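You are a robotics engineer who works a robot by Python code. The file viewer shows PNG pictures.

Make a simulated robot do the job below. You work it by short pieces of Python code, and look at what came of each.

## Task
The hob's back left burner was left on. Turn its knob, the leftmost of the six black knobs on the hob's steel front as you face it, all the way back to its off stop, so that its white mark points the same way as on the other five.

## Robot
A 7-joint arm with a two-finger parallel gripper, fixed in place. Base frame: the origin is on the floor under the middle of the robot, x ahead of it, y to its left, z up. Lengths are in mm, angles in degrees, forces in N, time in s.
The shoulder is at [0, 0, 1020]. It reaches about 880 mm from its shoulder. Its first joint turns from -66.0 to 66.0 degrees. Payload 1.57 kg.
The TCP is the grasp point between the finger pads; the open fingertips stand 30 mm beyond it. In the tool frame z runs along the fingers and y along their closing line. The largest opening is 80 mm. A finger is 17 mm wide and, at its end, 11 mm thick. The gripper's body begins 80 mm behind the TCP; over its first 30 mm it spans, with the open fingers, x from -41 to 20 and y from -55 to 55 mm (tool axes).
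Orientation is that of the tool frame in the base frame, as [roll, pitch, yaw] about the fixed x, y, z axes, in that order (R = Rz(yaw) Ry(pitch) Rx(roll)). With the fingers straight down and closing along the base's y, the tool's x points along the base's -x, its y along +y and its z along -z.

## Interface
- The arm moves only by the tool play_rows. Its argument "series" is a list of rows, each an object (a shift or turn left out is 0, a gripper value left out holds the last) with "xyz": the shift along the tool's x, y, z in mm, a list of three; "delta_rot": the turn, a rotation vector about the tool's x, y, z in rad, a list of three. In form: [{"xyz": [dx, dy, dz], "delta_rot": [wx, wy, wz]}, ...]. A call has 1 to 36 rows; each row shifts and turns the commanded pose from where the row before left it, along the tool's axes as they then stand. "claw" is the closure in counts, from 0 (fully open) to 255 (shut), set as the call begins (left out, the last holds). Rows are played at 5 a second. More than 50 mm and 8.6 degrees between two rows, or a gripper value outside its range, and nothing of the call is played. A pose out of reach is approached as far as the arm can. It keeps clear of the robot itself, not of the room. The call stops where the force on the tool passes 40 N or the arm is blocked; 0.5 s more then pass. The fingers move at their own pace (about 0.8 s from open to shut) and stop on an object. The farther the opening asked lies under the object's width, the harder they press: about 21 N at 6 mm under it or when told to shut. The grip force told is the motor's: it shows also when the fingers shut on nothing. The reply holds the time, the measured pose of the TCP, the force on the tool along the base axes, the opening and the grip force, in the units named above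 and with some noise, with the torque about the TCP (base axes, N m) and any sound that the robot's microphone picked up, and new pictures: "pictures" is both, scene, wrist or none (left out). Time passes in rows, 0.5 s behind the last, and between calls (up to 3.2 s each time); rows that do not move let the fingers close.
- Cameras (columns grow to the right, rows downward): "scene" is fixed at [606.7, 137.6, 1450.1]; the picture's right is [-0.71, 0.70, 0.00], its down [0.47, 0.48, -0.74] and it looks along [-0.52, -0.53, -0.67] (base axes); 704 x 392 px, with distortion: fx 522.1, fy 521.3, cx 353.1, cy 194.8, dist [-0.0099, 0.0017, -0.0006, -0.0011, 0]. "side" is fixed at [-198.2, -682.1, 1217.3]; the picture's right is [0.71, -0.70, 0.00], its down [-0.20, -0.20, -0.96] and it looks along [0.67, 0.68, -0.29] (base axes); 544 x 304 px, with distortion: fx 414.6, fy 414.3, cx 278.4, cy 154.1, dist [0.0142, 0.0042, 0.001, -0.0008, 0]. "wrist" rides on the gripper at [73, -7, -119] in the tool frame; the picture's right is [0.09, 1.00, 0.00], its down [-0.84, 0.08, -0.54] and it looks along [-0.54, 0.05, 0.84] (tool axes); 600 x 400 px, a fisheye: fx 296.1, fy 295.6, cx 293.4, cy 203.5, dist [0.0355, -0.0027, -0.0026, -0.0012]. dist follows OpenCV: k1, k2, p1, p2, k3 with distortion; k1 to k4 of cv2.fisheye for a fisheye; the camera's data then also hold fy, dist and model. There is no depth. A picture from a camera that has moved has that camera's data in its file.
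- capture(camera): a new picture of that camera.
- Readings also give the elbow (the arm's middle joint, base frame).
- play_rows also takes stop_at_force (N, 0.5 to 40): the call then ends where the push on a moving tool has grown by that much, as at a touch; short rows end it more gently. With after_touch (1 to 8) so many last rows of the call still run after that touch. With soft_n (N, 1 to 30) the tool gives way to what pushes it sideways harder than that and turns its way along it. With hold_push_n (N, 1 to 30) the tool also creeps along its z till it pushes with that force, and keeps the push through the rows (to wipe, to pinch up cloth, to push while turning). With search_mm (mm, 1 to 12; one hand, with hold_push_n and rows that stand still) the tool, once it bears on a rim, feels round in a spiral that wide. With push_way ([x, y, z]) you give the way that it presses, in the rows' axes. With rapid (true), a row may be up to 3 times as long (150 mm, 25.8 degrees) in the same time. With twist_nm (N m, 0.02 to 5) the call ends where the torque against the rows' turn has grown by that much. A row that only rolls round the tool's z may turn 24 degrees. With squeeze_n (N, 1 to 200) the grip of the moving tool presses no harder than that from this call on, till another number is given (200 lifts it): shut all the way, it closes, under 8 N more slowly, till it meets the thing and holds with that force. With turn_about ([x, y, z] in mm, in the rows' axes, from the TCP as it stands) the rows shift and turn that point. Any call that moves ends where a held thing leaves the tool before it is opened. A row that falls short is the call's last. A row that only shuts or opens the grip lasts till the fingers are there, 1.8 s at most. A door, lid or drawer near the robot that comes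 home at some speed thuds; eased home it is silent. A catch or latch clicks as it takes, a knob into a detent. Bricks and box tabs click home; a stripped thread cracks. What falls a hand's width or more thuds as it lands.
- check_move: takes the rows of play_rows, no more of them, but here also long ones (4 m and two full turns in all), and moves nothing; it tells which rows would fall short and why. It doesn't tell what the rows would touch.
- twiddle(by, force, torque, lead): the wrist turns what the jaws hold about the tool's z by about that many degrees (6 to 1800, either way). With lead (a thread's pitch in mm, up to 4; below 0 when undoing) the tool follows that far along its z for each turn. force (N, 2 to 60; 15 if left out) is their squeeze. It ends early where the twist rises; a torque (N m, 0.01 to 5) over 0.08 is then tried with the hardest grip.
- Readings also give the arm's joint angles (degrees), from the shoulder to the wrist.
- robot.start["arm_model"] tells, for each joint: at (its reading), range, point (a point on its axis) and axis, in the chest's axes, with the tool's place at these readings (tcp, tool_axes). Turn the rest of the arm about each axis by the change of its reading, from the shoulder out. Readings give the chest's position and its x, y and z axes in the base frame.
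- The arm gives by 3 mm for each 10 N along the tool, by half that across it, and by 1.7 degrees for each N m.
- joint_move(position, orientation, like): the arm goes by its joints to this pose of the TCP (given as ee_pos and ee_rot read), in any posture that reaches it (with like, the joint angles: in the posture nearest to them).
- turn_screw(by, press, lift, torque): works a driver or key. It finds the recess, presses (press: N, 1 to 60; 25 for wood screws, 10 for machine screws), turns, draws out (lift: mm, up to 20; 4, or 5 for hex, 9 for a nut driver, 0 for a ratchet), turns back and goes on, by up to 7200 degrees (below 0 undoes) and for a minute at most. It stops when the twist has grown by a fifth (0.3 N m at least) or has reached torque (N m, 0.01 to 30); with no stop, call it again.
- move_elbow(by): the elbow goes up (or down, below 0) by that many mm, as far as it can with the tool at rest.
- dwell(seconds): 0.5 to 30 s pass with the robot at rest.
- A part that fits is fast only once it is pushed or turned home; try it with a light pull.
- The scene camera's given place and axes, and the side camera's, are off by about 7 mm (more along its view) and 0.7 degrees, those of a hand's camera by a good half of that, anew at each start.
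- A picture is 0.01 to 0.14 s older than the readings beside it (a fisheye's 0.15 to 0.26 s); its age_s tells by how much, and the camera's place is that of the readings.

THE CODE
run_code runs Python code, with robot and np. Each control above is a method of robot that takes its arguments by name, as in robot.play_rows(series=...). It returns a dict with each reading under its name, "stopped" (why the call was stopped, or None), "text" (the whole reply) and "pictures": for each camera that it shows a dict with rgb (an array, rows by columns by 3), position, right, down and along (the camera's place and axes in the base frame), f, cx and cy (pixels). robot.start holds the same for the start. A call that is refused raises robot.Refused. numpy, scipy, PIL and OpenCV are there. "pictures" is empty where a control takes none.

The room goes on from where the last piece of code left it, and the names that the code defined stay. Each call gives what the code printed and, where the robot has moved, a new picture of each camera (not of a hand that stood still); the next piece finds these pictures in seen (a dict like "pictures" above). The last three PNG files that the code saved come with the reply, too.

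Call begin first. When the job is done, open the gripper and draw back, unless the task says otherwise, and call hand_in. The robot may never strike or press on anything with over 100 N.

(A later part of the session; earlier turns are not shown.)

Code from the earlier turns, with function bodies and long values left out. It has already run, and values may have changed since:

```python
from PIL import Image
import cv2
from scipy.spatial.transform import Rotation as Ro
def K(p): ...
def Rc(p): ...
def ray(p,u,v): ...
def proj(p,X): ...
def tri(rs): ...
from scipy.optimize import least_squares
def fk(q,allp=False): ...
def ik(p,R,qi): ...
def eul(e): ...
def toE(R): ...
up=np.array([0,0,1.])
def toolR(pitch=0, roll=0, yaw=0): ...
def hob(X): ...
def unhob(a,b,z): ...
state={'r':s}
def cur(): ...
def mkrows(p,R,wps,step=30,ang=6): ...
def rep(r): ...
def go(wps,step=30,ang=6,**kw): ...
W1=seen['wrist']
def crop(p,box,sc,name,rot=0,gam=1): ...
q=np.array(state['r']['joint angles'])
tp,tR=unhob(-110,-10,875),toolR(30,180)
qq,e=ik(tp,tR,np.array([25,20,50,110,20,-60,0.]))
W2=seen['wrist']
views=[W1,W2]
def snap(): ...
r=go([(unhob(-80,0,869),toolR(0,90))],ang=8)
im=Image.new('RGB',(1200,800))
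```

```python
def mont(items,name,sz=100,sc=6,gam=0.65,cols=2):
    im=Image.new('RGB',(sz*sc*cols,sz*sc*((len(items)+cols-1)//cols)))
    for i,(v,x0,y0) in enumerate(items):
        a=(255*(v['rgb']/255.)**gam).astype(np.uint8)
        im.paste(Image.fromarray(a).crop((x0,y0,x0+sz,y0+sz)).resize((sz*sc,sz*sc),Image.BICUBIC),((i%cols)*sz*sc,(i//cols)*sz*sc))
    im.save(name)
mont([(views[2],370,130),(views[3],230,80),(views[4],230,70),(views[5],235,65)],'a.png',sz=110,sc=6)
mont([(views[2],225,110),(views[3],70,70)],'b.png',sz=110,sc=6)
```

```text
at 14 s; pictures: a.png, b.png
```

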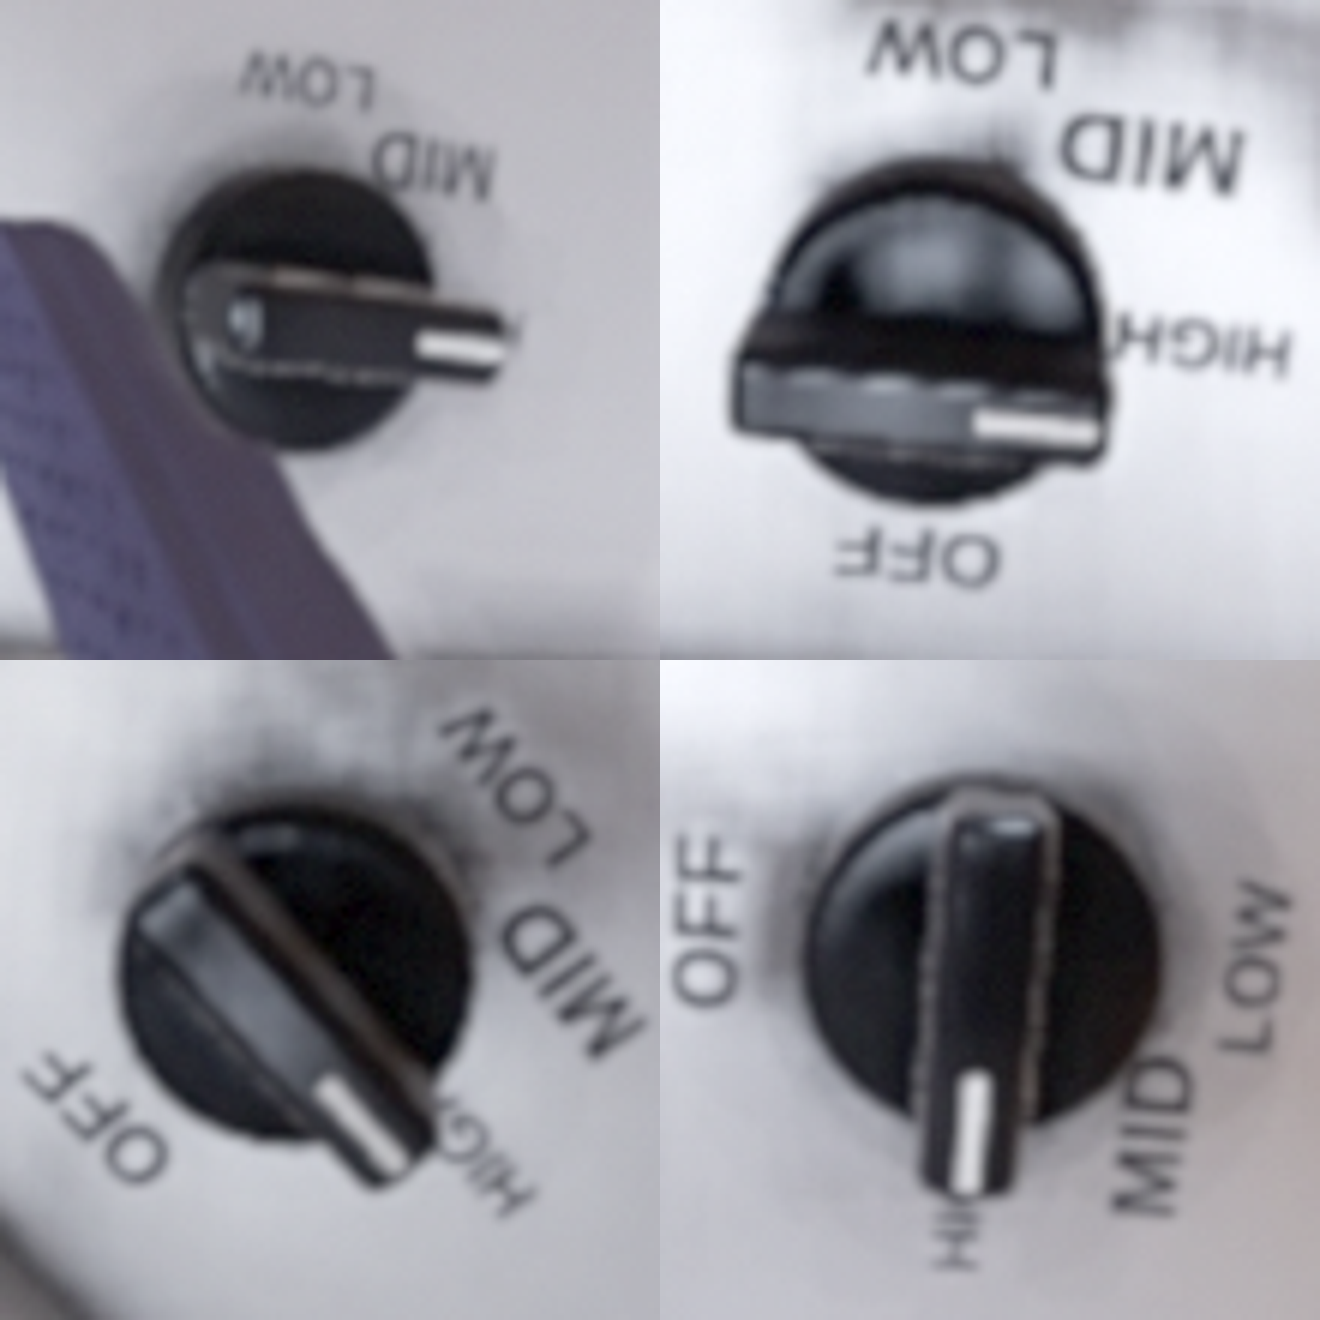

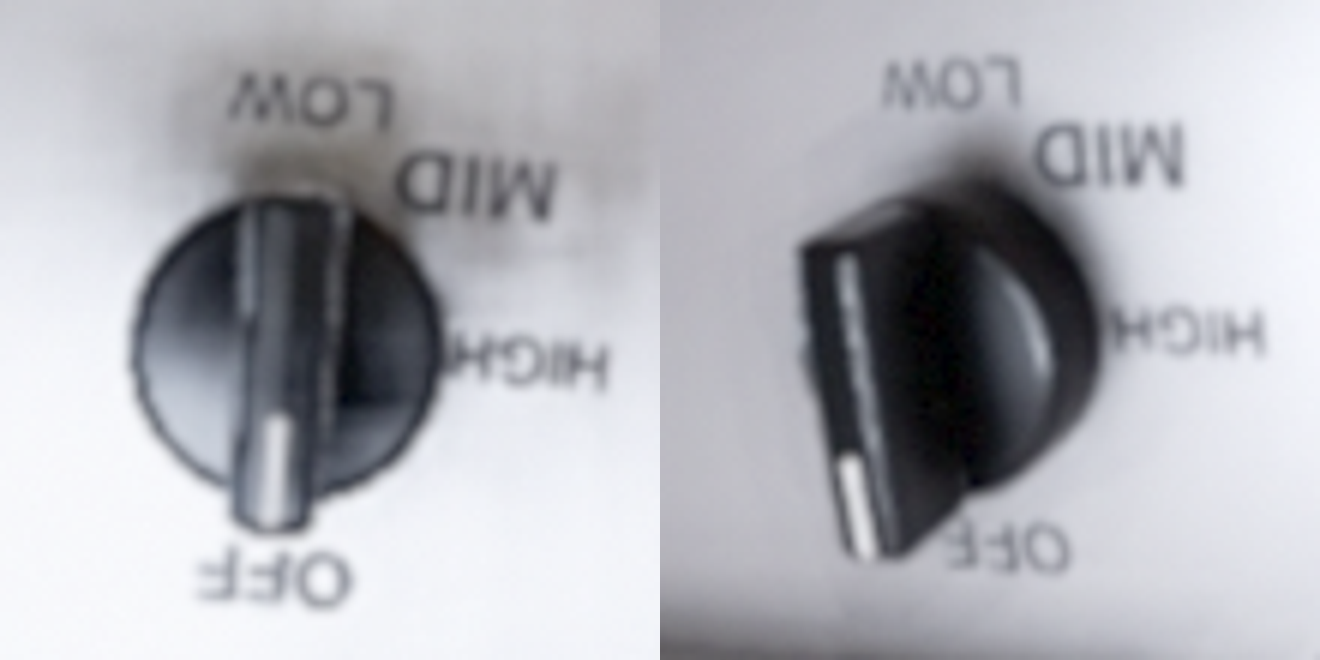

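```python
def px(x0,y0,sc,u,v): return (x0+u/sc-0.5,y0+v/sc-0.5)
obs={}
def add(vi,x0,y0,sc,ox,oy,**f):
    for k,(u,v) in f.items(): obs.setdefault(k,[]).append((vi,px(x0,y0,sc,u-ox,v-oy)))
add(0,290,125,9,0,0,mi=(517,325),mo=(650,336),off=(471,733))
add(1,230,140,9,0,0,mi=(503,473),mo=(668,481),off=(487,813),low=(483,133),D=(620,241))
add(1,90,130,9,0,0,mi2=(316,535),mo2=(311,697),low2=(515,162),D2=(629,265))
add(2,370,130,6,0,0,mi=(417,344),mo=(503,351),low=(318,84),D=(393,160))
add(3,230,80,6,660,0,mi=(975,422),mo=(1099,435),off=(972,560),low=(976,55),D=(1090,147))
add(4,230,70,6,0,660,mi=(323,1081),mo=(402,1171),off=(137,1155),low=(528,797),D=(532,937))
add(5,235,65,6,660,660,mi=(975,1070),mo=(965,1194),off=(706,979),low=(1253,984),D=(1161,1080))
add(2,225,110,6,0,0,mi2=(278,415),mo2=(271,527),off2=(325,580),low2=(321,102),D2=(424,184))
add(3,70,70,6,660,0,mi2=(848,455),mo2=(866,558),off2=(1048,548),low2=(967,84),D2=(1060,155))
names=list(obs)
X0={k:tri([ray(views[vi],*uv) for vi,uv in obs[k]]) for k in names}
for k in names: print(k,hob(X0[k][0]),np.round(X0[k][1],1))
def adj(v,c):
    R=Rc(v); R2=R@Ro.from_rotvec(np.radians(c[3:6])).as_matrix()
    d=dict(v); d['position']=v['position']+R@c[:3]; d['right'],d['down'],d['along']=R2.T; return d
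def res(x):
    c=x[:6]; out=[c[:3]/3,c[3:]/0.4]
    for i,k in enumerate(names):
        for vi,uv in obs[k]: out.append((proj(adj(views[vi],c),x[6+3*i:9+3*i])[0]-uv)/0.6)
    return np.concatenate(out)
x0=np.r_[np.zeros(6),np.concatenate([X0[k][0] for k in names])]
sol=least_squares(res,x0); cc=sol.x[:6]; print(cc, np.sqrt(np.mean(sol.fun[6:]**2))*0.6)
cov=np.linalg.inv(sol.jac.T@sol.jac); sd=np.sqrt(np.diag(cov)); print(sd[:9])
PX={k:sol.x[6+3*i:9+3*i] for i,k in enumerate(names)}
for k in names: print(k,hob(PX[k]))
```

```text
mi [-12.943  -7.522 873.229] [1.5 4.9 0.8 1.8 1.  1. ]
mo [-13.509   6.777 873.071] [1.9 4.5 0.7 1.4 0.4 1.4]
off [ 21.457  -5.919 908.223] [2.2 4.6 1.3 0.5 1.4]
low [ 17.929 -12.083 838.567] [4.8 0.4 2.6 1.2 1.8]
D [ 17.726   2.359 848.604] [4.5 0.3 2.8 0.8 1.4]
mi2 [ -14.172 -145.98   878.851] [4.7 2.1 3.1]
mo2 [ -14.02  -146.     893.606] [4.8 2.3 2.9]
low2 [  21.541 -144.232  838.809] [5.6 2.1 3.7]
D2 [  19.772 -128.974  849.074] [5.4 2.2 3.7]
off2 [  22.01  -136.754  906.716] [0.8 0.8]
[-6.272  4.778  6.259  1.342  2.199 -0.139] 1.6888430952837545
[0.634 1.18  0.488 0.27  0.151 0.098 0.637 0.51  0.253]
mi [-14.672  -5.804 872.738]
mo [-15.575   7.942 872.413]
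off [ 20.485  -3.088 905.881]
low [ 16.874 -10.052 838.254]
D [ 16.588   4.209 847.912]
mi2 [  -8.255 -141.823  880.551]
mo2 [  -7.715 -141.671  895.068]
low2 [  25.696 -139.386  840.148]
D2 [  23.658 -124.243  850.092]
off2 [  27.584 -132.045  908.111]
at 14 s; pictures: none, as the robot has not moved
```

```python
def ba(sig):
    nv=len(views)
    def res(x):
        c=x[:6]; out=[c[:3]/3,c[3:]/0.4]; pv=x[6:6+6*nv].reshape(nv,6); XX=x[6+6*nv:].reshape(-1,3)
        for j in range(nv): out+= [pv[j,:3]/(0.6*sig.get(j,1)),pv[j,3:]/(0.15*sig.get(j,1))]
        vs=[adj(views[j],c+pv[j]) for j in range(nv)]
        for i,k in enumerate(names):
            for vi,uv in obs[k]: out.append((proj(vs[vi],XX[i])[0]-uv)/0.4)
        return np.concatenate(out)
    x0=np.r_[np.zeros(6+6*nv),np.concatenate([X0[k][0] for k in names])]
    sol=least_squares(res,x0); print('mount',sol.x[:6],'cost',sol.cost,'px',np.sqrt(np.mean(sol.fun[6+6*nv:]**2))*0.4); print(sol.x[6:6+6*nv].reshape(nv,6))
    sd=np.sqrt(np.diag(np.linalg.inv(sol.jac.T@sol.jac)))[6+6*nv:].reshape(-1,3)
    XX=sol.x[6+6*nv:].reshape(-1,3)
    for i,k in enumerate(names): print(k,hob(XX[i]),sd[i])
    return sol.x[:6],dict(zip(names,XX))
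cc,PX=ba({0:3,1:10})
for v in views: print(v['age_s'],hob(v['position']),v['along'])
```

```text
mount [-0.35   0.427  1.914  0.159  0.27  -0.024] cost 14.83227561352763 px 0.22249050393948605
[[ 0.013 -0.098  0.136  0.109 -0.155  0.298]
 [ 2.322  1.036  0.927  0.173  0.745  1.296]
 [-0.073 -0.106 -0.151  0.031  0.     0.078]
 [-0.032  0.073  0.077 -0.004  0.037 -0.089]
 [ 0.017  0.181 -0.016 -0.046  0.049 -0.022]
 [ 0.049 -0.131  0.142  0.027 -0.038 -0.016]]
mi [-11.289  -5.622 873.048] [1.845 1.596 0.761]
mo [-11.969   8.598 872.941] [1.894 1.573 0.776]
off [ 22.531  -4.04  907.678] [1.995 1.814 0.934]
low [ 22.538  -9.203 838.385] [2.075 1.717 0.744]
D [ 22.564   5.471 848.63 ] [2.136 1.697 0.75 ]
mi2 [ -10.836 -143.3    878.253] [1.828 2.113 1.07 ]
mo2 [ -10.752 -143.346  892.951] [1.831 2.155 1.097]
low2 [  25.362 -141.266  838.019] [1.92  2.249 1.108]
D2 [  23.555 -126.034  848.374] [1.898 2.157 1.032]
off2 [  23.553 -135.608  907.108] [1.932 2.412 1.182]
0.233 [-261.011  -69.282 1008.4  ] [ 0.699 -0.636 -0.327]
0.223 [-249.283  -17.085  871.   ] [ 0.736 -0.675  0.046]
0.231 [-232.601 -137.745  847.3  ] [ 0.723 -0.656  0.217]
0.24 [-197.185   -4.559  795.6  ] [ 0.623 -0.565  0.54 ]
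0.231 [-197.11   -55.895  822.8  ] [ 0.887 -0.302  0.35 ]
0.239 [-198.2    -71.813  876.4  ] [ 0.975 -0.215 -0.053]
at 14 s; pictures: none, as the robot has not moved
```

```python
kc=unhob(-11.5,-11.2,873.0); print(kc)
k1=kc.copy()   # hob origin is now the middle of the bar's face
az=np.radians(-45.0); n=np.array([np.cos(az),np.sin(az),0]); L=np.cross(up,n)
def ori():
    p,R=cur(); z=R[:,2]
    yaw=np.degrees(np.arctan2(z@L,z@n)); pit=-np.degrees(np.arcsin(z[2]))
    Rr=toolR(pit,0,yaw).T@R
    return np.array([pit,np.degrees(np.arctan2(Rr[1,0],Rr[0,0]))%360,yaw])
r=go([(unhob(-42,0,873),toolR(0,90))],step=12,claw=140,stop_at_force=8); print(ori())
r=robot.dwell(seconds=1); rep(r); print(ori()); print(r['text'])
r=snap(); v=views[-1]
crop(v,(200,70,400,230),6,'a.png',0,0.7)
print(proj(adj(v,cc),[PX['mi'],PX['mo'],kc]))
```

```text
[ 433.251 -296.576  873.   ]
t 15.3 hob [-41.738   0.23  873.4  ] stopped None F [-0.2, 0.7, 1.0] T [0.02, 0.01, 0.0] grip 36.4 0.2 q [24.2, 29.3, 56.9, 100.5, 20.8, -96.4, -87.7]
[-0.2 90.1  0.2]
t 16.3 hob [-41.95    0.301 873.4  ] stopped None F [0.8, 1.5, 0.2] T [-0.03, 0.01, 0.01] grip 36.4 0.1 q [24.1, 29.2, 56.9, 100.5, 20.8, -96.4, -87.7]
[-0.2 90.1  0.2]
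t: 16.3
ee_pos: [403.8, -266.7, 873.4]
ee_rot: [-89.8, 0.1, -134.8]
ft_force: [0.8, 1.5, 0.2]
mean force: [-0.09, -0.13, -0.01]
wrist_torque: [-0.03, 0.01, 0.01]
grip_width: 36.4
grip_force: 0.1
joint angles: [24.1, 29.2, 56.9, 100.5, 20.8, -96.4, -87.7]
elbow: [251.9, -111.0, 1162.3]
chest position: [1.1, -0.8, 1019.6]
chest axes: [[1.0, 0.0, 0.0], [0.0, 1.0, 0.0], [0.0, 0.0, 1.0]]
[[292.785 166.699]
 [290.733 187.955]
 [293.788 158.313]]
at 17 s; pictures: scene, wrist, side, a.png
```

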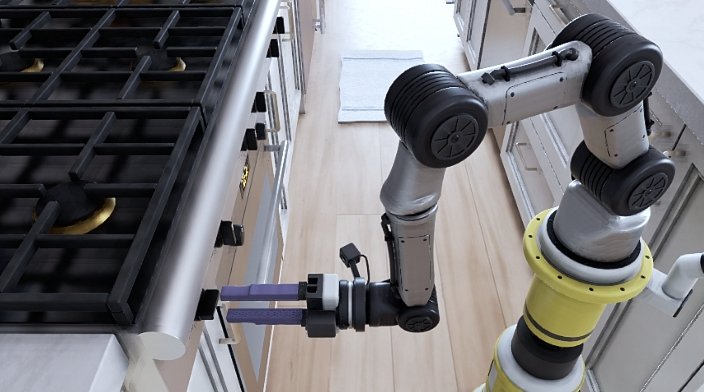

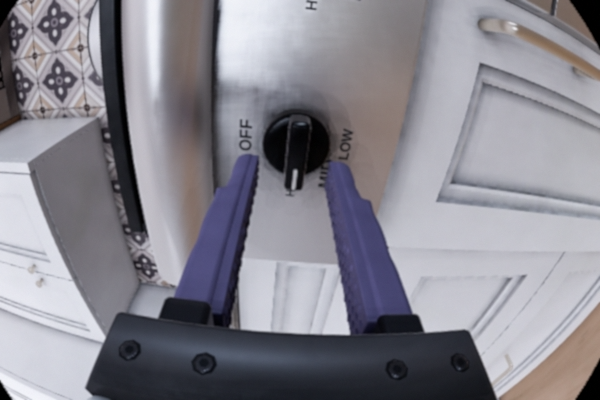

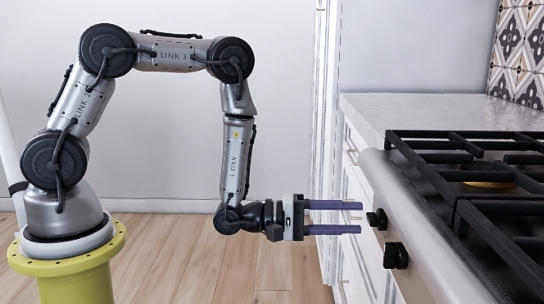

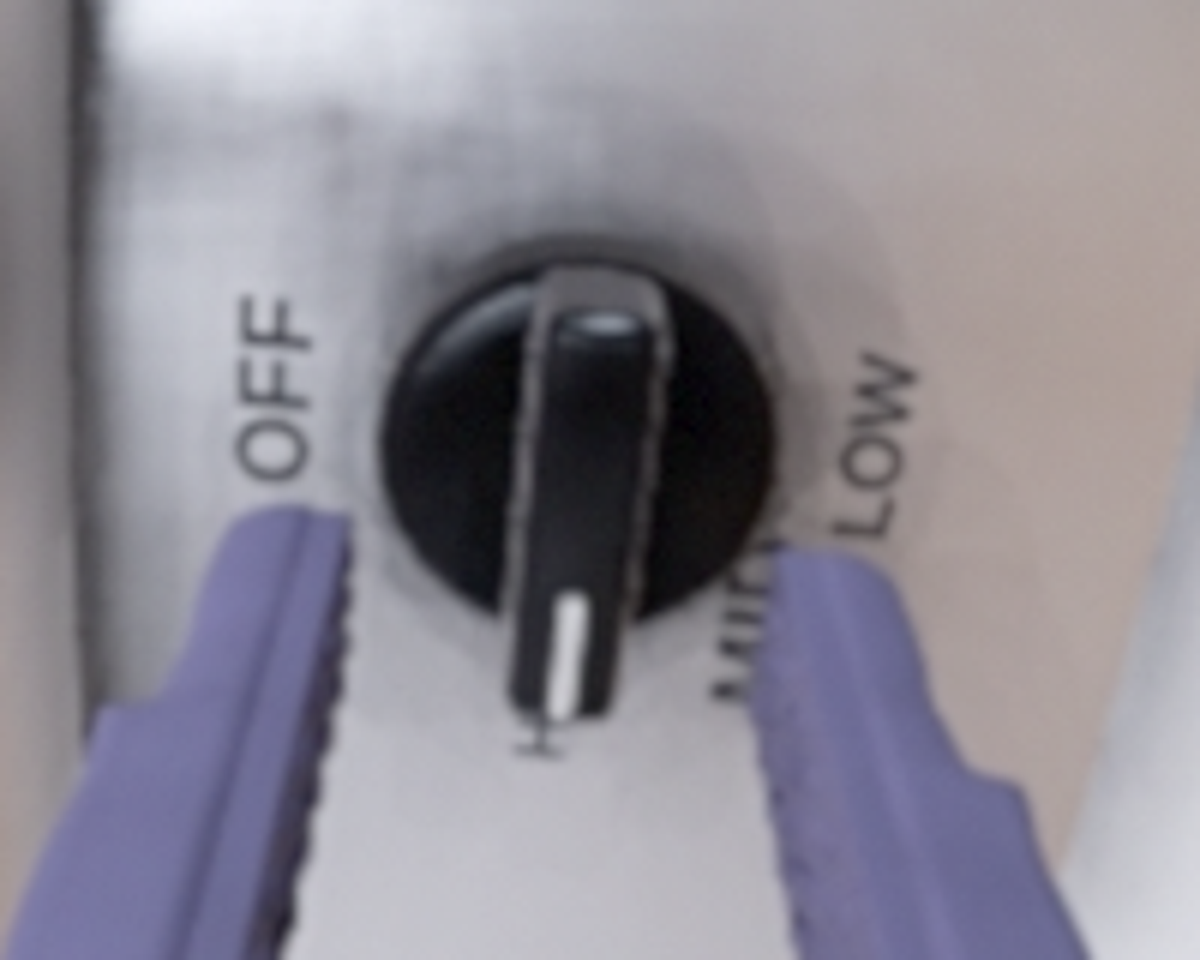

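```python
add(6,200,70,6,0,0,mi=(571,593),mo=(560,722),off=(272,449),low=(873,458))
cc,PX=ba({0:3,1:10})
p,R=cur()
for xx in (8.5,6,0):
  print(xx,proj(adj(v,cc),[p+R@np.array([xx,y,30]) for y in (-18.2,18.2)]).ravel(), px(200,70,6,352,516),px(200,70,6,778,546))
def onplane(v,u,w,a):
    o,d=ray(adj(v,cc),u,w); t=(a-(o-k1)@n)/(d@n); return hob(o+t*d)
for uv in [(600,312),(560,724),(381,445),(777,445),(520,520),(650,530)]:
    print(uv,onplane(v,*px(200,70,6,*uv),0),onplane(v,*px(200,70,6,*uv),21))
```

```text
mount [-0.124 -0.163  2.235  0.131  0.21  -0.071] cost 18.24636715032268 px 0.23080793911277847
[[ 0.02  -0.234  0.121  0.159 -0.163  0.304]
 [ 2.298  0.864  1.21   0.162  0.696  1.289]
 [ 0.032 -0.072 -0.25   0.018  0.033  0.075]
 [-0.201  0.149  0.031 -0.006  0.004 -0.108]
 [ 0.122  0.237 -0.094 -0.035  0.073 -0.03 ]
 [ 0.364  0.068  0.134  0.011  0.034 -0.017]
 [-0.347 -0.371  0.243  0.01  -0.104  0.024]]
mi [ -0.32    5.259 872.515] [1.797 1.541 0.631]
mo [ -1.021  19.4   872.353] [1.835 1.516 0.645]
off [ 33.438   6.558 906.982] [1.945 1.738 0.781]
low [ 33.695   1.349 838.018] [1.988 1.628 0.653]
D [ 33.501  15.993 848.224] [2.072 1.633 0.646]
mi2 [  -0.781 -131.884  877.798] [1.792 2.025 1.   ]
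mo2 [  -0.715 -131.919  892.437] [1.795 2.066 1.02 ]
low2 [  35.284 -130.167  837.745] [1.881 2.152 1.048]
D2 [  33.596 -114.97   848.047] [1.86  2.065 0.965]
off2 [  33.432 -124.467  906.536] [1.894 2.307 1.092]
8.5 [260.157 151.54  328.092 157.642] (258.1666666666667, 155.5) (329.16666666666663, 160.5)
6 [259.934 155.829 327.39  161.838] (258.1666666666667, 155.5) (329.16666666666663, 160.5)
0 [259.427 165.893 325.73  171.686] (258.1666666666667, 155.5) (329.16666666666663, 160.5)
(600, 312) [ -0.    -22.933 872.09 ] [ 21.    -16.58  871.042]
(560, 724) [  0.     20.881 871.522] [ 21.     33.092 870.399]
(381, 445) [ -0.     -7.976 891.28 ] [ 21.      0.377 892.797]
(777, 445) [  0.    -11.655 854.066] [ 21.     -3.794 850.609]
(520, 520) [ -0.     -1.416 877.533] [ 21.      7.813 877.213]
(650, 530) [ -0.     -1.598 864.973] [ 21.      7.607 862.974]
at 17 s; pictures: none, as the robot has not moved
```

```python
r=go([(unhob(-14,-0.6,872.3),toolR(0,90))],step=4,stop_at_force=5); print(ori())
r=robot.dwell(seconds=1); rep(r); print(r['text'])
r=robot.capture(camera='side'); crop(r['pictures']['side'],(330,185,410,255),10,'b.png',0,0.6)
r=robot.capture(camera='scene'); crop(r['pictures']['scene'],(180,270,270,340),10,'c.png',0,0.6)
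r=robot.capture(camera='wrist'); crop(r['pictures']['wrist'],(200,90,400,250),5,'a.png',0,0.6)
```

```text
t 18.7 hob [-13.524   1.149 872.3  ] stopped None F [-0.2, -0.4, 0.1] T [0.0, 0.0, 0.03] grip 36.4 0.1 q [26.1, 31.3, 54.4, 97.0, 18.7, -92.7, -89.2]
[-0.2 90.1  0.2]
t 19.7 hob [-13.737   1.079 872.3  ] stopped None F [0.8, 0.2, 0.7] T [0.02, -0.02, 0.0] grip 36.4 0.0 q [26.1, 31.3, 54.4, 97.0, 18.7, -92.7, -89.2]
t: 19.7
ee_pos: [424.3, -286.1, 872.3]
ee_rot: [-89.8, 0.1, -134.8]
ft_force: [0.8, 0.2, 0.7]
mean force: [-0.16, -0.07, -0.06]
wrist_torque: [0.02, -0.02, 0.0]
grip_width: 36.4
grip_force: 0.0
joint angles: [26.1, 31.3, 54.4, 97.0, 18.7, -92.7, -89.2]
elbow: [253.1, -122.7, 1163.5]
chest position: [1.1, -0.8, 1019.6]
chest axes: [[1.0, 0.0, 0.0], [0.0, 1.0, 0.0], [0.0, 0.0, 1.0]]
at 20 s; pictures: scene, wrist, side, b.png, c.png, a.png
```

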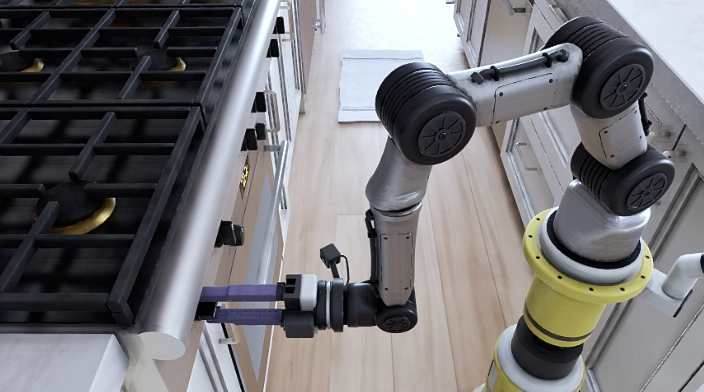

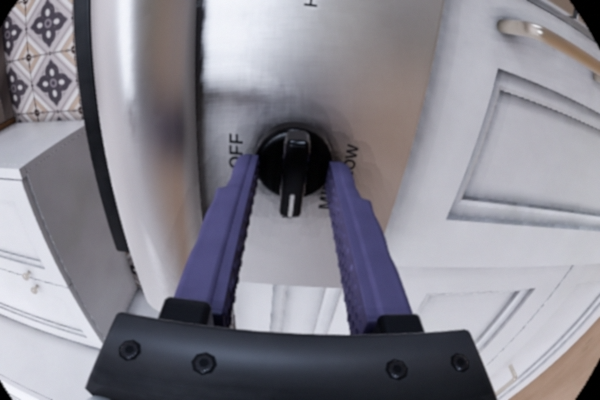

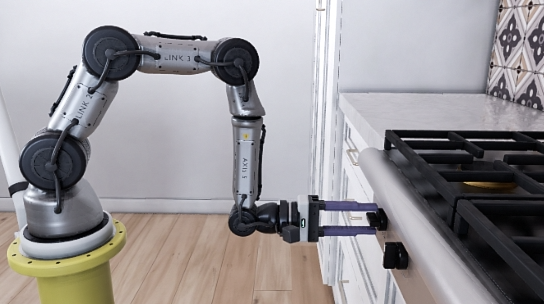

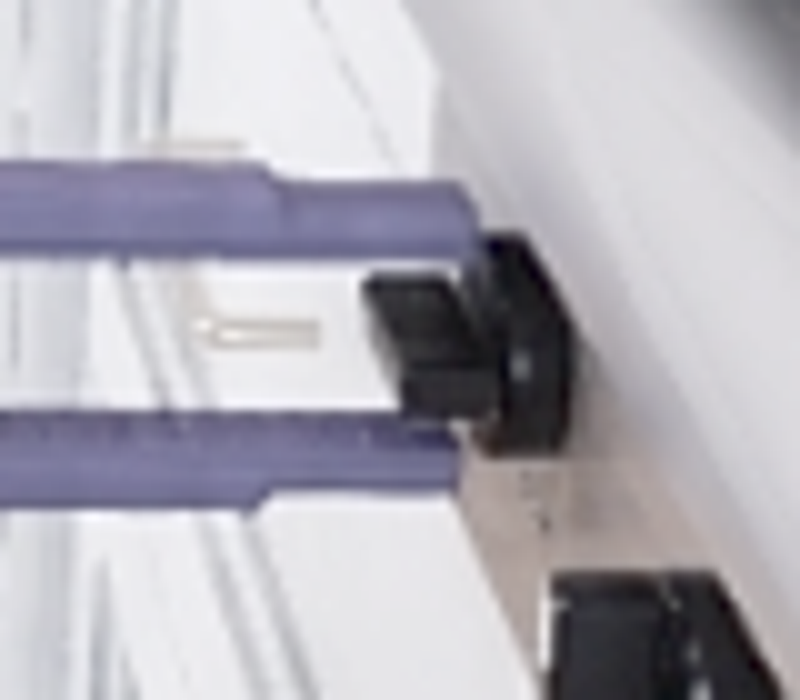

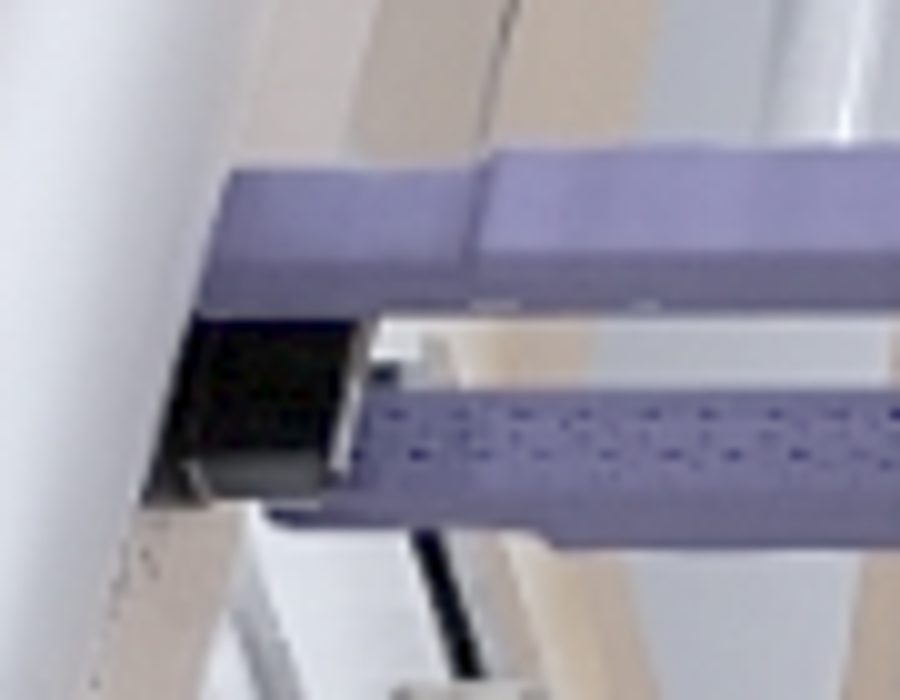

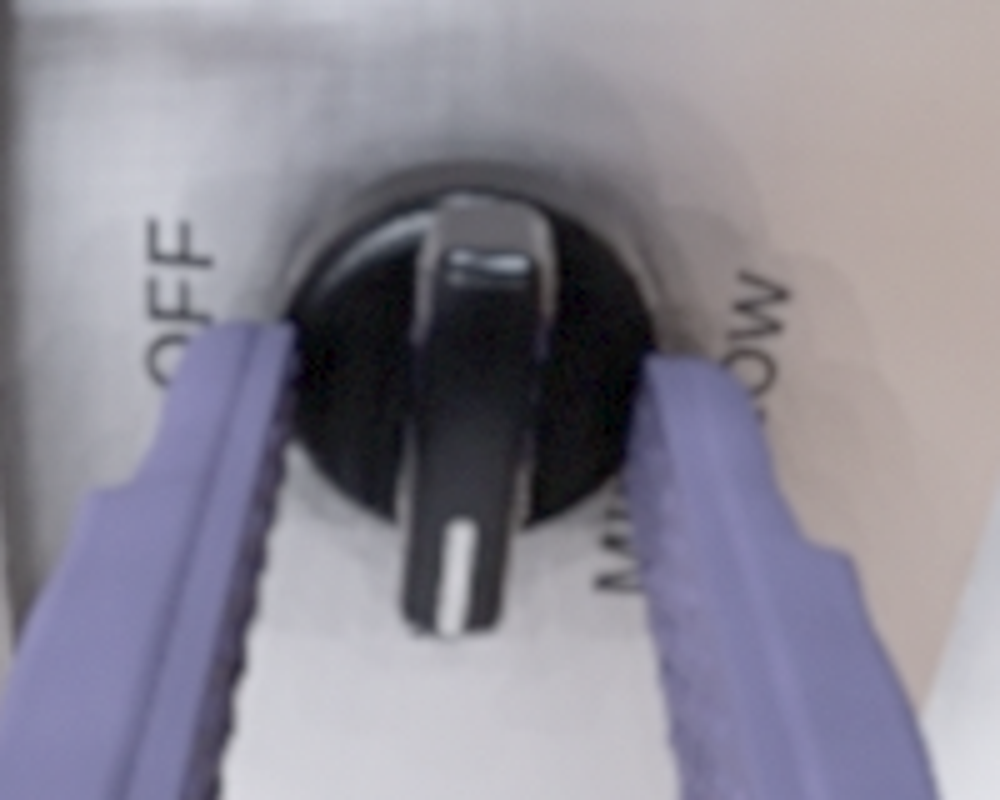

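```python
Z={'xyz':[0,0,0],'delta_rot':[0,0,0]}
p,R=cur()
r=robot.play_rows(series=[{'xyz':list(R.T@(-1.5*L))},Z]); rep(r)
r=robot.play_rows(series=[Z]*7,claw=255); rep(r); print(r['text'])
r=robot.dwell(seconds=1); rep(r); print(r['text'])
```

```text
t 20.1 hob [-13.878  -0.901 871.7  ] stopped None F [-0.1, 0.1, 0.0] T [-0.02, 0.0, -0.03] grip 36.4 0.0 q [26.3, 31.3, 54.4, 97.0, 18.5, -92.8, -89.1]
t 22.1 hob [-13.878  -0.76  871.4  ] stopped None F [0.2, 0.0, -0.5] T [0.09, 0.08, -0.05] grip 12.1 21.3 q [25.9, 31.3, 54.3, 96.9, 19.4, -92.6, -89.1]
t: 22.1
ee_pos: [422.9, -287.3, 871.4]
ee_rot: [-89.9, 0.1, -135.3]
ft_force: [0.2, 0.0, -0.5]
mean force: [0.13, -0.02, -0.05]
wrist_torque: [0.09, 0.08, -0.05]
grip_width: 12.1
grip_force: 21.3
joint angles: [25.9, 31.3, 54.3, 96.9, 19.4, -92.6, -89.1]
elbow: [252.5, -124.1, 1160.7]
joints allow a turn about the tool's z of: [260.0, -80.0]
chest position: [1.1, -0.8, 1019.6]
chest axes: [[1.0, 0.0, 0.0], [0.0, 1.0, 0.0], [0.0, 0.0, 1.0]]
t 23.1 hob [-13.878  -0.76  871.4  ] stopped None F [-0.8, 0.0, -0.1] T [0.06, 0.05, -0.01] grip 12.1 21.4 q [25.9, 31.3, 54.3, 96.9, 19.4, -92.6, -89.1]
t: 23.1
ee_pos: [422.9, -287.3, 871.4]
ee_rot: [-89.9, 0.1, -135.3]
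ft_force: [-0.8, 0.0, -0.1]
mean force: [-0.02, -0.24, 0.21]
wrist_torque: [0.06, 0.05, -0.01]
grip_width: 12.1
grip_force: 21.4
joint angles: [25.9, 31.3, 54.3, 96.9, 19.4, -92.6, -89.1]
elbow: [252.5, -124.1, 1160.7]
chest position: [1.1, -0.8, 1019.6]
chest axes: [[1.0, 0.0, 0.0], [0.0, 1.0, 0.0], [0.0, 0.0, 1.0]]
at 23 s; pictures: scene, wrist, side
```

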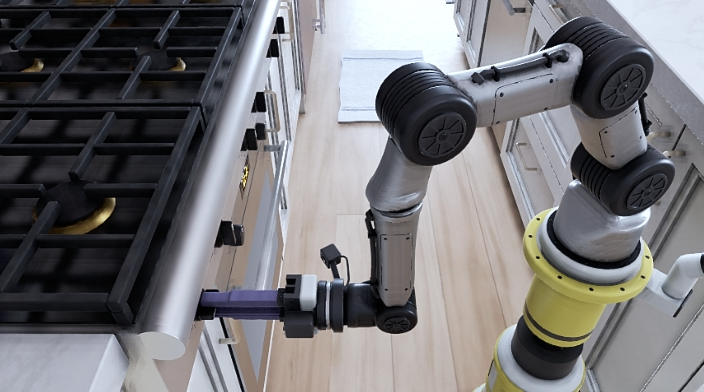

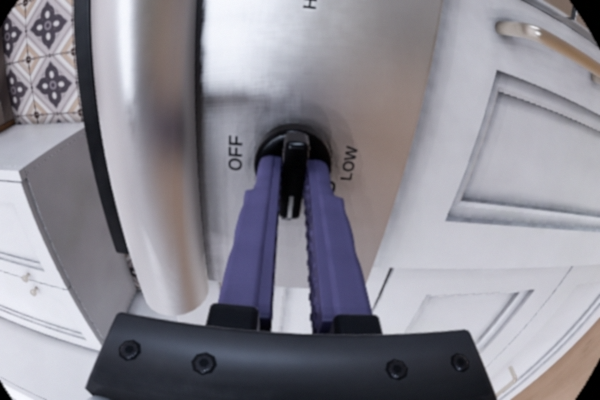

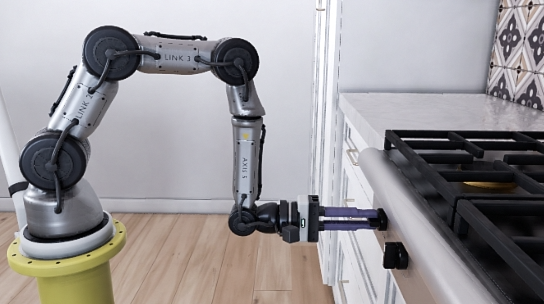

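```python
def turn(deg,per=2.5,tw=0.3,**kw):
    N=int(np.ceil(abs(deg)/per))
    r=robot.play_rows(series=[{'delta_rot':[0,0,float(np.radians(deg/N))]}]*N,twist_nm=tw,**kw); rep(r)
    T=np.array(r['wrist_torque']); print('ori',ori(),'Tn',round(T@n,3)); 
    for l in r['text'].splitlines():
        if not l.startswith(('t:','ee_','ft_','wrist_','grip','joint','elbow','chest')): print('  >',l)
    return r
r=turn(10); r=turn(20) if r['stopped'] is None else r
r=robot.dwell(seconds=0.6); rep(r); print(r['text'])
```

```text
t 24.2 hob [-13.878  -0.76  871.6  ] stopped None F [0.8, -1.2, 0.5] T [-0.01, 0.02, 0.0] grip 12.1 21.6 q [25.9, 30.9, 55.0, 96.5, 19.4, -92.2, -79.4]
ori [-0.  99.9 -0.3] Tn -0.021
t 26.2 hob [-13.878  -0.901 871.9  ] stopped None F [0.7, -0.5, 0.1] T [-0.04, -0.02, -0.01] grip 12.1 21.3 q [26.0, 29.8, 56.3, 95.7, 19.3, -91.6, -59.5]
ori [  0.173 120.     -0.3  ] Tn -0.014
t 26.8 hob [-13.878  -0.901 871.9  ] stopped None F [0.1, 0.1, 0.9] T [0.05, 0.03, -0.03] grip 12.1 20.6 q [26.0, 29.8, 56.3, 95.7, 19.3, -91.6, -59.4]
t: 26.8
ee_pos: [422.8, -287.4, 871.9]
ee_rot: [-90.2, 30.1, -135.3]
ft_force: [0.1, 0.1, 0.9]
mean force: [-0.39, -0.13, -0.02]
wrist_torque: [0.05, 0.03, -0.03]
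grip_width: 12.1
grip_force: 20.6
joint angles: [26.0, 29.8, 56.3, 95.7, 19.3, -91.6, -59.4]
elbow: [249.5, -121.9, 1164.5]
chest position: [1.1, -0.8, 1019.6]
chest axes: [[1.0, 0.0, 0.0], [0.0, 1.0, 0.0], [0.0, 0.0, 1.0]]
at 27 s; pictures: scene, wrist, side
```

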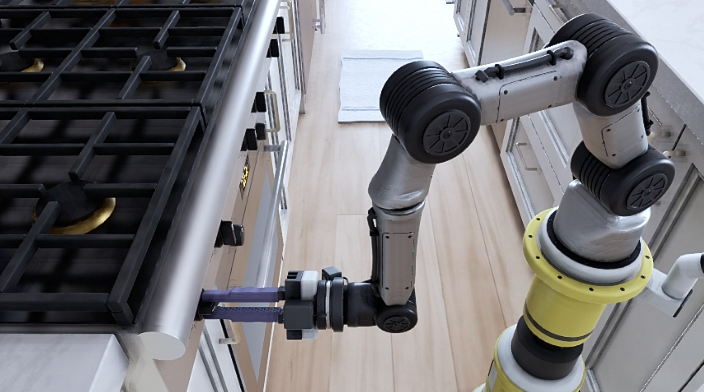

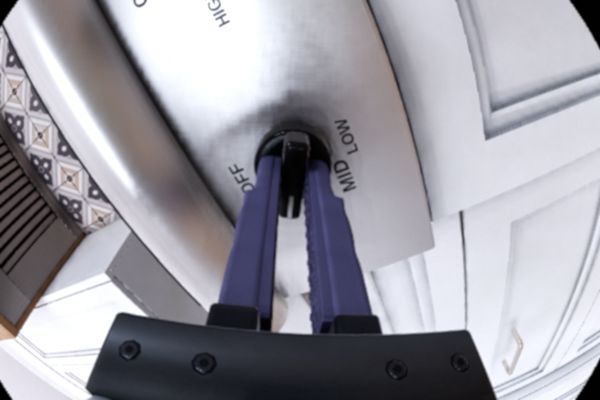

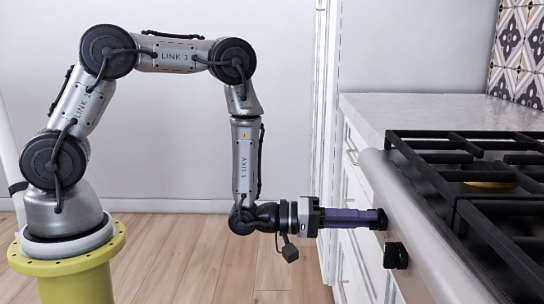

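```python
r=turn(52,tw=0.25)
if r['stopped'] is None:
    for i in range(6):
        r=turn(4 if i==0 else 2,per=0.5,tw=0.15)
        if r['stopped'] is not None or abs(np.array(r['wrist_torque'])@n)>0.12: break
r=robot.dwell(seconds=0.6); rep(r); print(r['text'])
```

```text
t 31.4 hob [-13.454  -0.477 872.5  ] stopped None F [1.1, -1.8, 3.7] T [0.07, 0.13, 0.0] grip 12.1 20.5 q [26.3, 28.7, 57.8, 94.8, 18.8, -91.0, -7.5]
ori [  0.192 172.102  -0.113] Tn -0.042
t 33.1 hob [-13.524  -0.548 872.5  ] stopped None F [2.0, -1.9, 2.8] T [-0.01, 0.02, 0.03] grip 12.1 21.1 q [26.3, 28.6, 58.0, 94.6, 18.8, -90.9, -3.7]
ori [  0.172 175.904  -0.106] Tn -0.021
t 34.1 hob [-13.454  -0.619 872.5  ] stopped None F [2.1, -1.7, 0.9] T [0.03, 0.01, 0.0] grip 12.1 21.1 q [26.3, 28.5, 58.2, 94.5, 18.7, -90.9, -1.6]
ori [  0.178 178.008   0.097] Tn 0.014
t 35.0 hob [-13.454  -0.619 872.5  ] stopped None F [-1.2, 0.4, 4.6] T [-0.05, 0.03, -0.03] grip 12.1 21.2 q [26.3, 28.4, 58.3, 94.4, 18.7, -90.8, 0.2]
ori [  0.208 179.784  -0.   ] Tn -0.057
  > heard: click
t 35.9 hob [-13.454  -0.619 872.5  ] stopped stopped in row 2: the torque grew by the amount asked; the commanded pose is now the measured one F [0.0, -0.1, 1.8] T [-0.05, 0.03, -0.04] grip 12.1 20.7 q [26.3, 28.4, 58.4, 94.3, 18.7, -90.9, 0.5]
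ori [  0.163 180.116   0.   ] Tn -0.057
  > stopped in row 2: the torque grew by the amount asked; the commanded pose is now the measured one
t 36.5 hob [-13.454  -0.619 872.5  ] stopped None F [-0.6, -1.3, 1.0] T [-0.02, -0.05, 0.02] grip 12.1 21.1 q [26.3, 28.4, 58.4, 94.3, 18.7, -90.9, 0.4]
t: 36.5
ee_pos: [423.3, -287.5, 872.5]
ee_rot: [148.7, 89.7, 103.7]
ft_force: [-0.6, -1.3, 1.0]
mean force: [0.23, -0.1, 1.02]
wrist_torque: [-0.02, -0.05, 0.02]
grip_width: 12.1
grip_force: 21.1
joint angles: [26.3, 28.4, 58.4, 94.3, 18.7, -90.9, 0.4]
elbow: [248.9, -120.6, 1162.1]
chest position: [1.1, -0.8, 1019.6]
chest axes: [[1.0, 0.0, 0.0], [0.0, 1.0, 0.0], [0.0, 0.0, 1.0]]
at 37 s; pictures: scene, wrist, side
```

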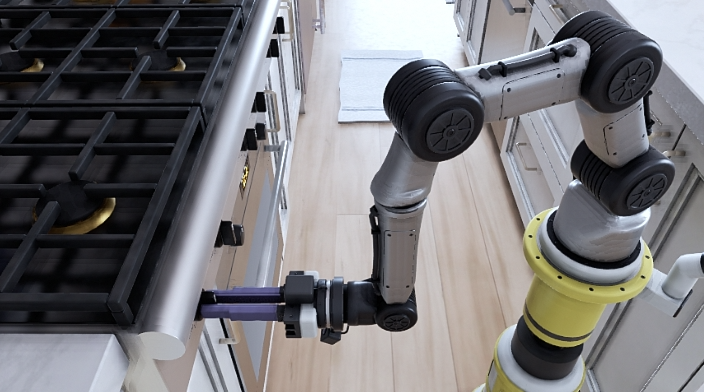

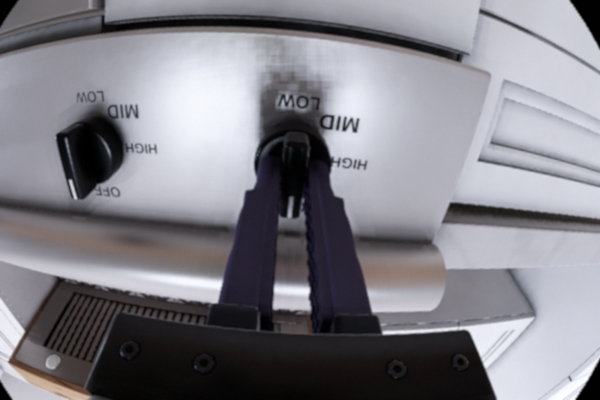

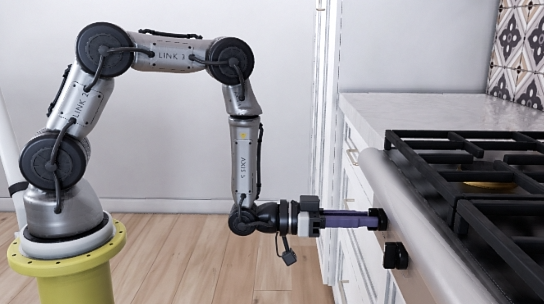

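```python
r=turn(3,per=0.3,tw=0.2)
r=robot.dwell(seconds=0.6); rep(r); print(ori(), np.array(r['wrist_torque'])@n)
```

```text
t 37.5 hob [-13.454  -0.619 872.5  ] stopped stopped in row 3: the torque grew by the amount asked; the commanded pose is now the measured one F [-0.8, -0.6, 0.4] T [-0.02, 0.01, 0.03] grip 12.1 21.0 q [26.3, 28.4, 58.4, 94.3, 18.7, -90.9, 0.4]
ori [  0.084 180.054   0.   ] Tn -0.021
  > stopped in row 3: the torque grew by the amount asked; the commanded pose is now the measured one
t 38.1 hob [-13.454  -0.619 872.5  ] stopped None F [-0.7, 0.0, 0.3] T [0.01, 0.03, 0.03] grip 12.1 21.2 q [26.3, 28.4, 58.4, 94.3, 18.7, -90.9, 0.4]
[  0.17  180.105   0.2  ] -0.014142135623730947
at 38 s; pictures: scene, wrist, side
```

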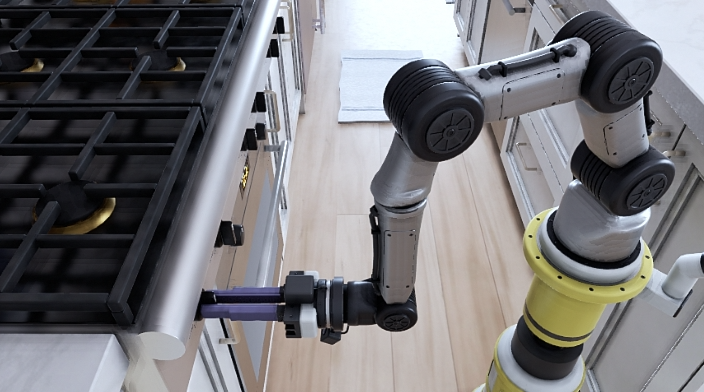

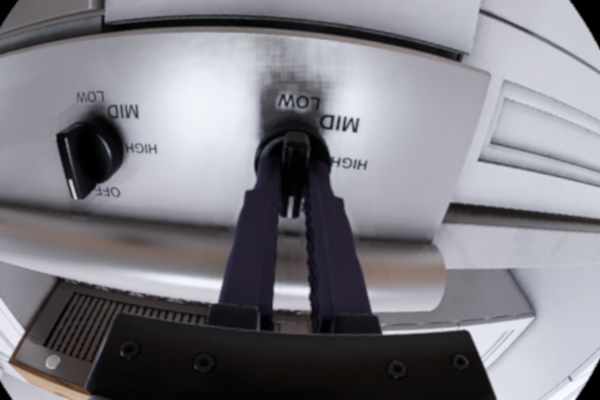

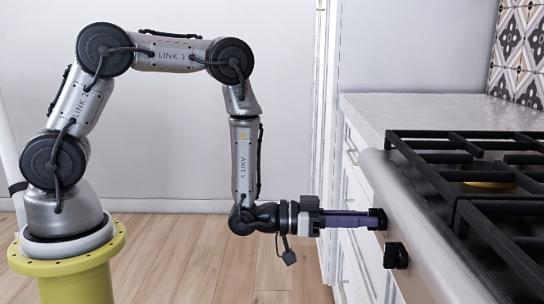

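```python
r=robot.play_rows(series=[Z]*5,claw=120); rep(r)
assert r['grip_width']>35
r=robot.play_rows(series=[{'xyz':[0,0,-11]}]*6,stop_at_force=10); rep(r)
r=robot.play_rows(series=[Z]*4,claw=0); rep(r)
snap(); v=views[-1]
crop(v,(60,60,360,200),4,'a.png',180,0.65)
```

```text
t 39.7 hob [-13.454  -0.619 872.5  ] stopped None F [-0.1, -0.4, 0.8] T [0.01, 0.03, -0.02] grip 41.8 0.2 q [26.3, 28.4, 58.4, 94.3, 18.7, -90.9, 0.5]
t 42.7 hob [-79.285  -2.528 874.   ] stopped None F [0.0, -0.7, -0.2] T [0.0, -0.01, -0.01] grip 41.8 0.1 q [21.2, 23.7, 65.0, 101.8, 24.1, -99.4, 4.3]
t 44.1 hob [-79.215  -2.457 874.   ] stopped None F [0.3, -0.2, 0.8] T [0.01, -0.02, 0.03] grip 79.7 0.1 q [21.2, 23.7, 65.0, 101.7, 24.1, -99.4, 4.3]
at 45 s; pictures: scene, wrist, side, a.png
```

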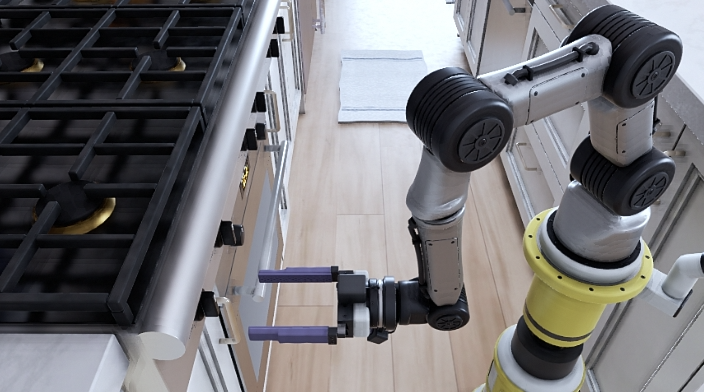

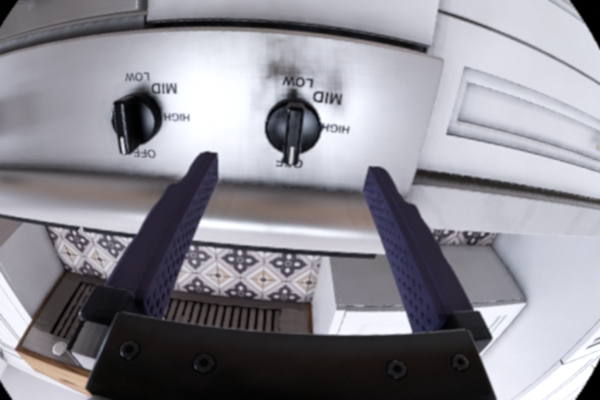

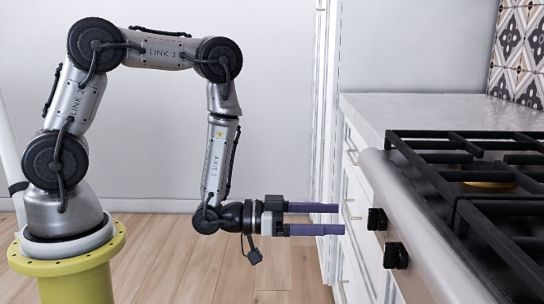

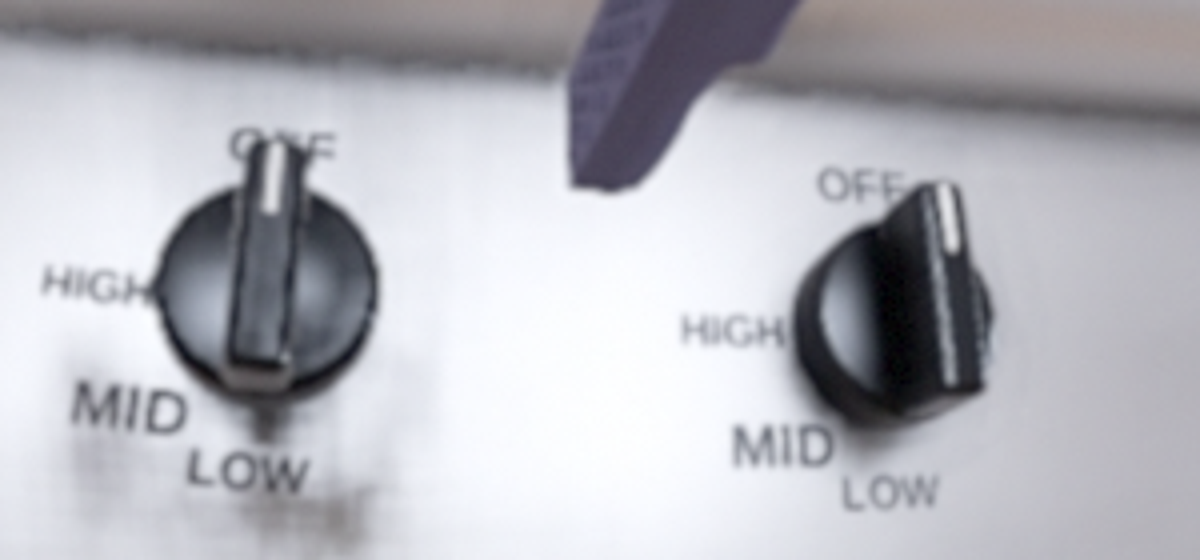

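```python
def rect(v,a,b0,z0=872.5,half=30,sc=10):
    g=np.arange(-half*sc,half*sc)/sc
    B,Zz=np.meshgrid(b0-g,z0-g)
    X=k1[None,:]+a*n+B.reshape(-1,1)*L; X[:,2]=Zz.ravel()
    uv=proj(adj(v,cc),X).reshape(*B.shape,2).astype(np.float32)
    return cv2.remap(v['rgb'],uv[...,0],uv[...,1],cv2.INTER_CUBIC)
A=rect(v,0,0);B=rect(v,0,-132)
Image.fromarray(np.hstack([A,B])).save('b.png')
for im in (A,B):
    g=im.mean(2); ys=np.arange(130,230); 
    x0=int(np.argmax(g[130:230,270:330].mean(0)))+270
    xs=[]
    for y in ys:
        w=g[y,x0-22:x0+23]; w=np.clip(w-(w.min()+w.max())/2,0,None); xs.append((w*np.arange(-22,23)).sum()/w.sum())
    print('mark tilt deg',np.degrees(np.arctan(np.polyfit(ys,xs,1)[0])))
wps=[(unhob(-110,-20,900),toolR(20,180)),(unhob(-115,-55,990),toolR(38,180))]
print(robot.check_move(series=mkrows(*cur(),wps))['text'])
r=go(wps); snap(); 
mont([(W1,215,245),(views[-1],215,205)],'a.png',sz=120,sc=5,gam=0.8)
```

```text
mark tilt deg 0.34451144950475765
mark tilt deg -0.9143671933261565
every row is in reach
t 46.6 hob [-114.923  -54.288  987.3  ] stopped None F [0.0, -0.6, -0.3] T [-0.01, 0.02, -0.01] grip 79.7 0.1 q [34.5, -7.1, 27.4, 131.4, 20.6, -24.5, -12.3]
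at 47 s; pictures: scene, wrist, side, b.png, a.png
```

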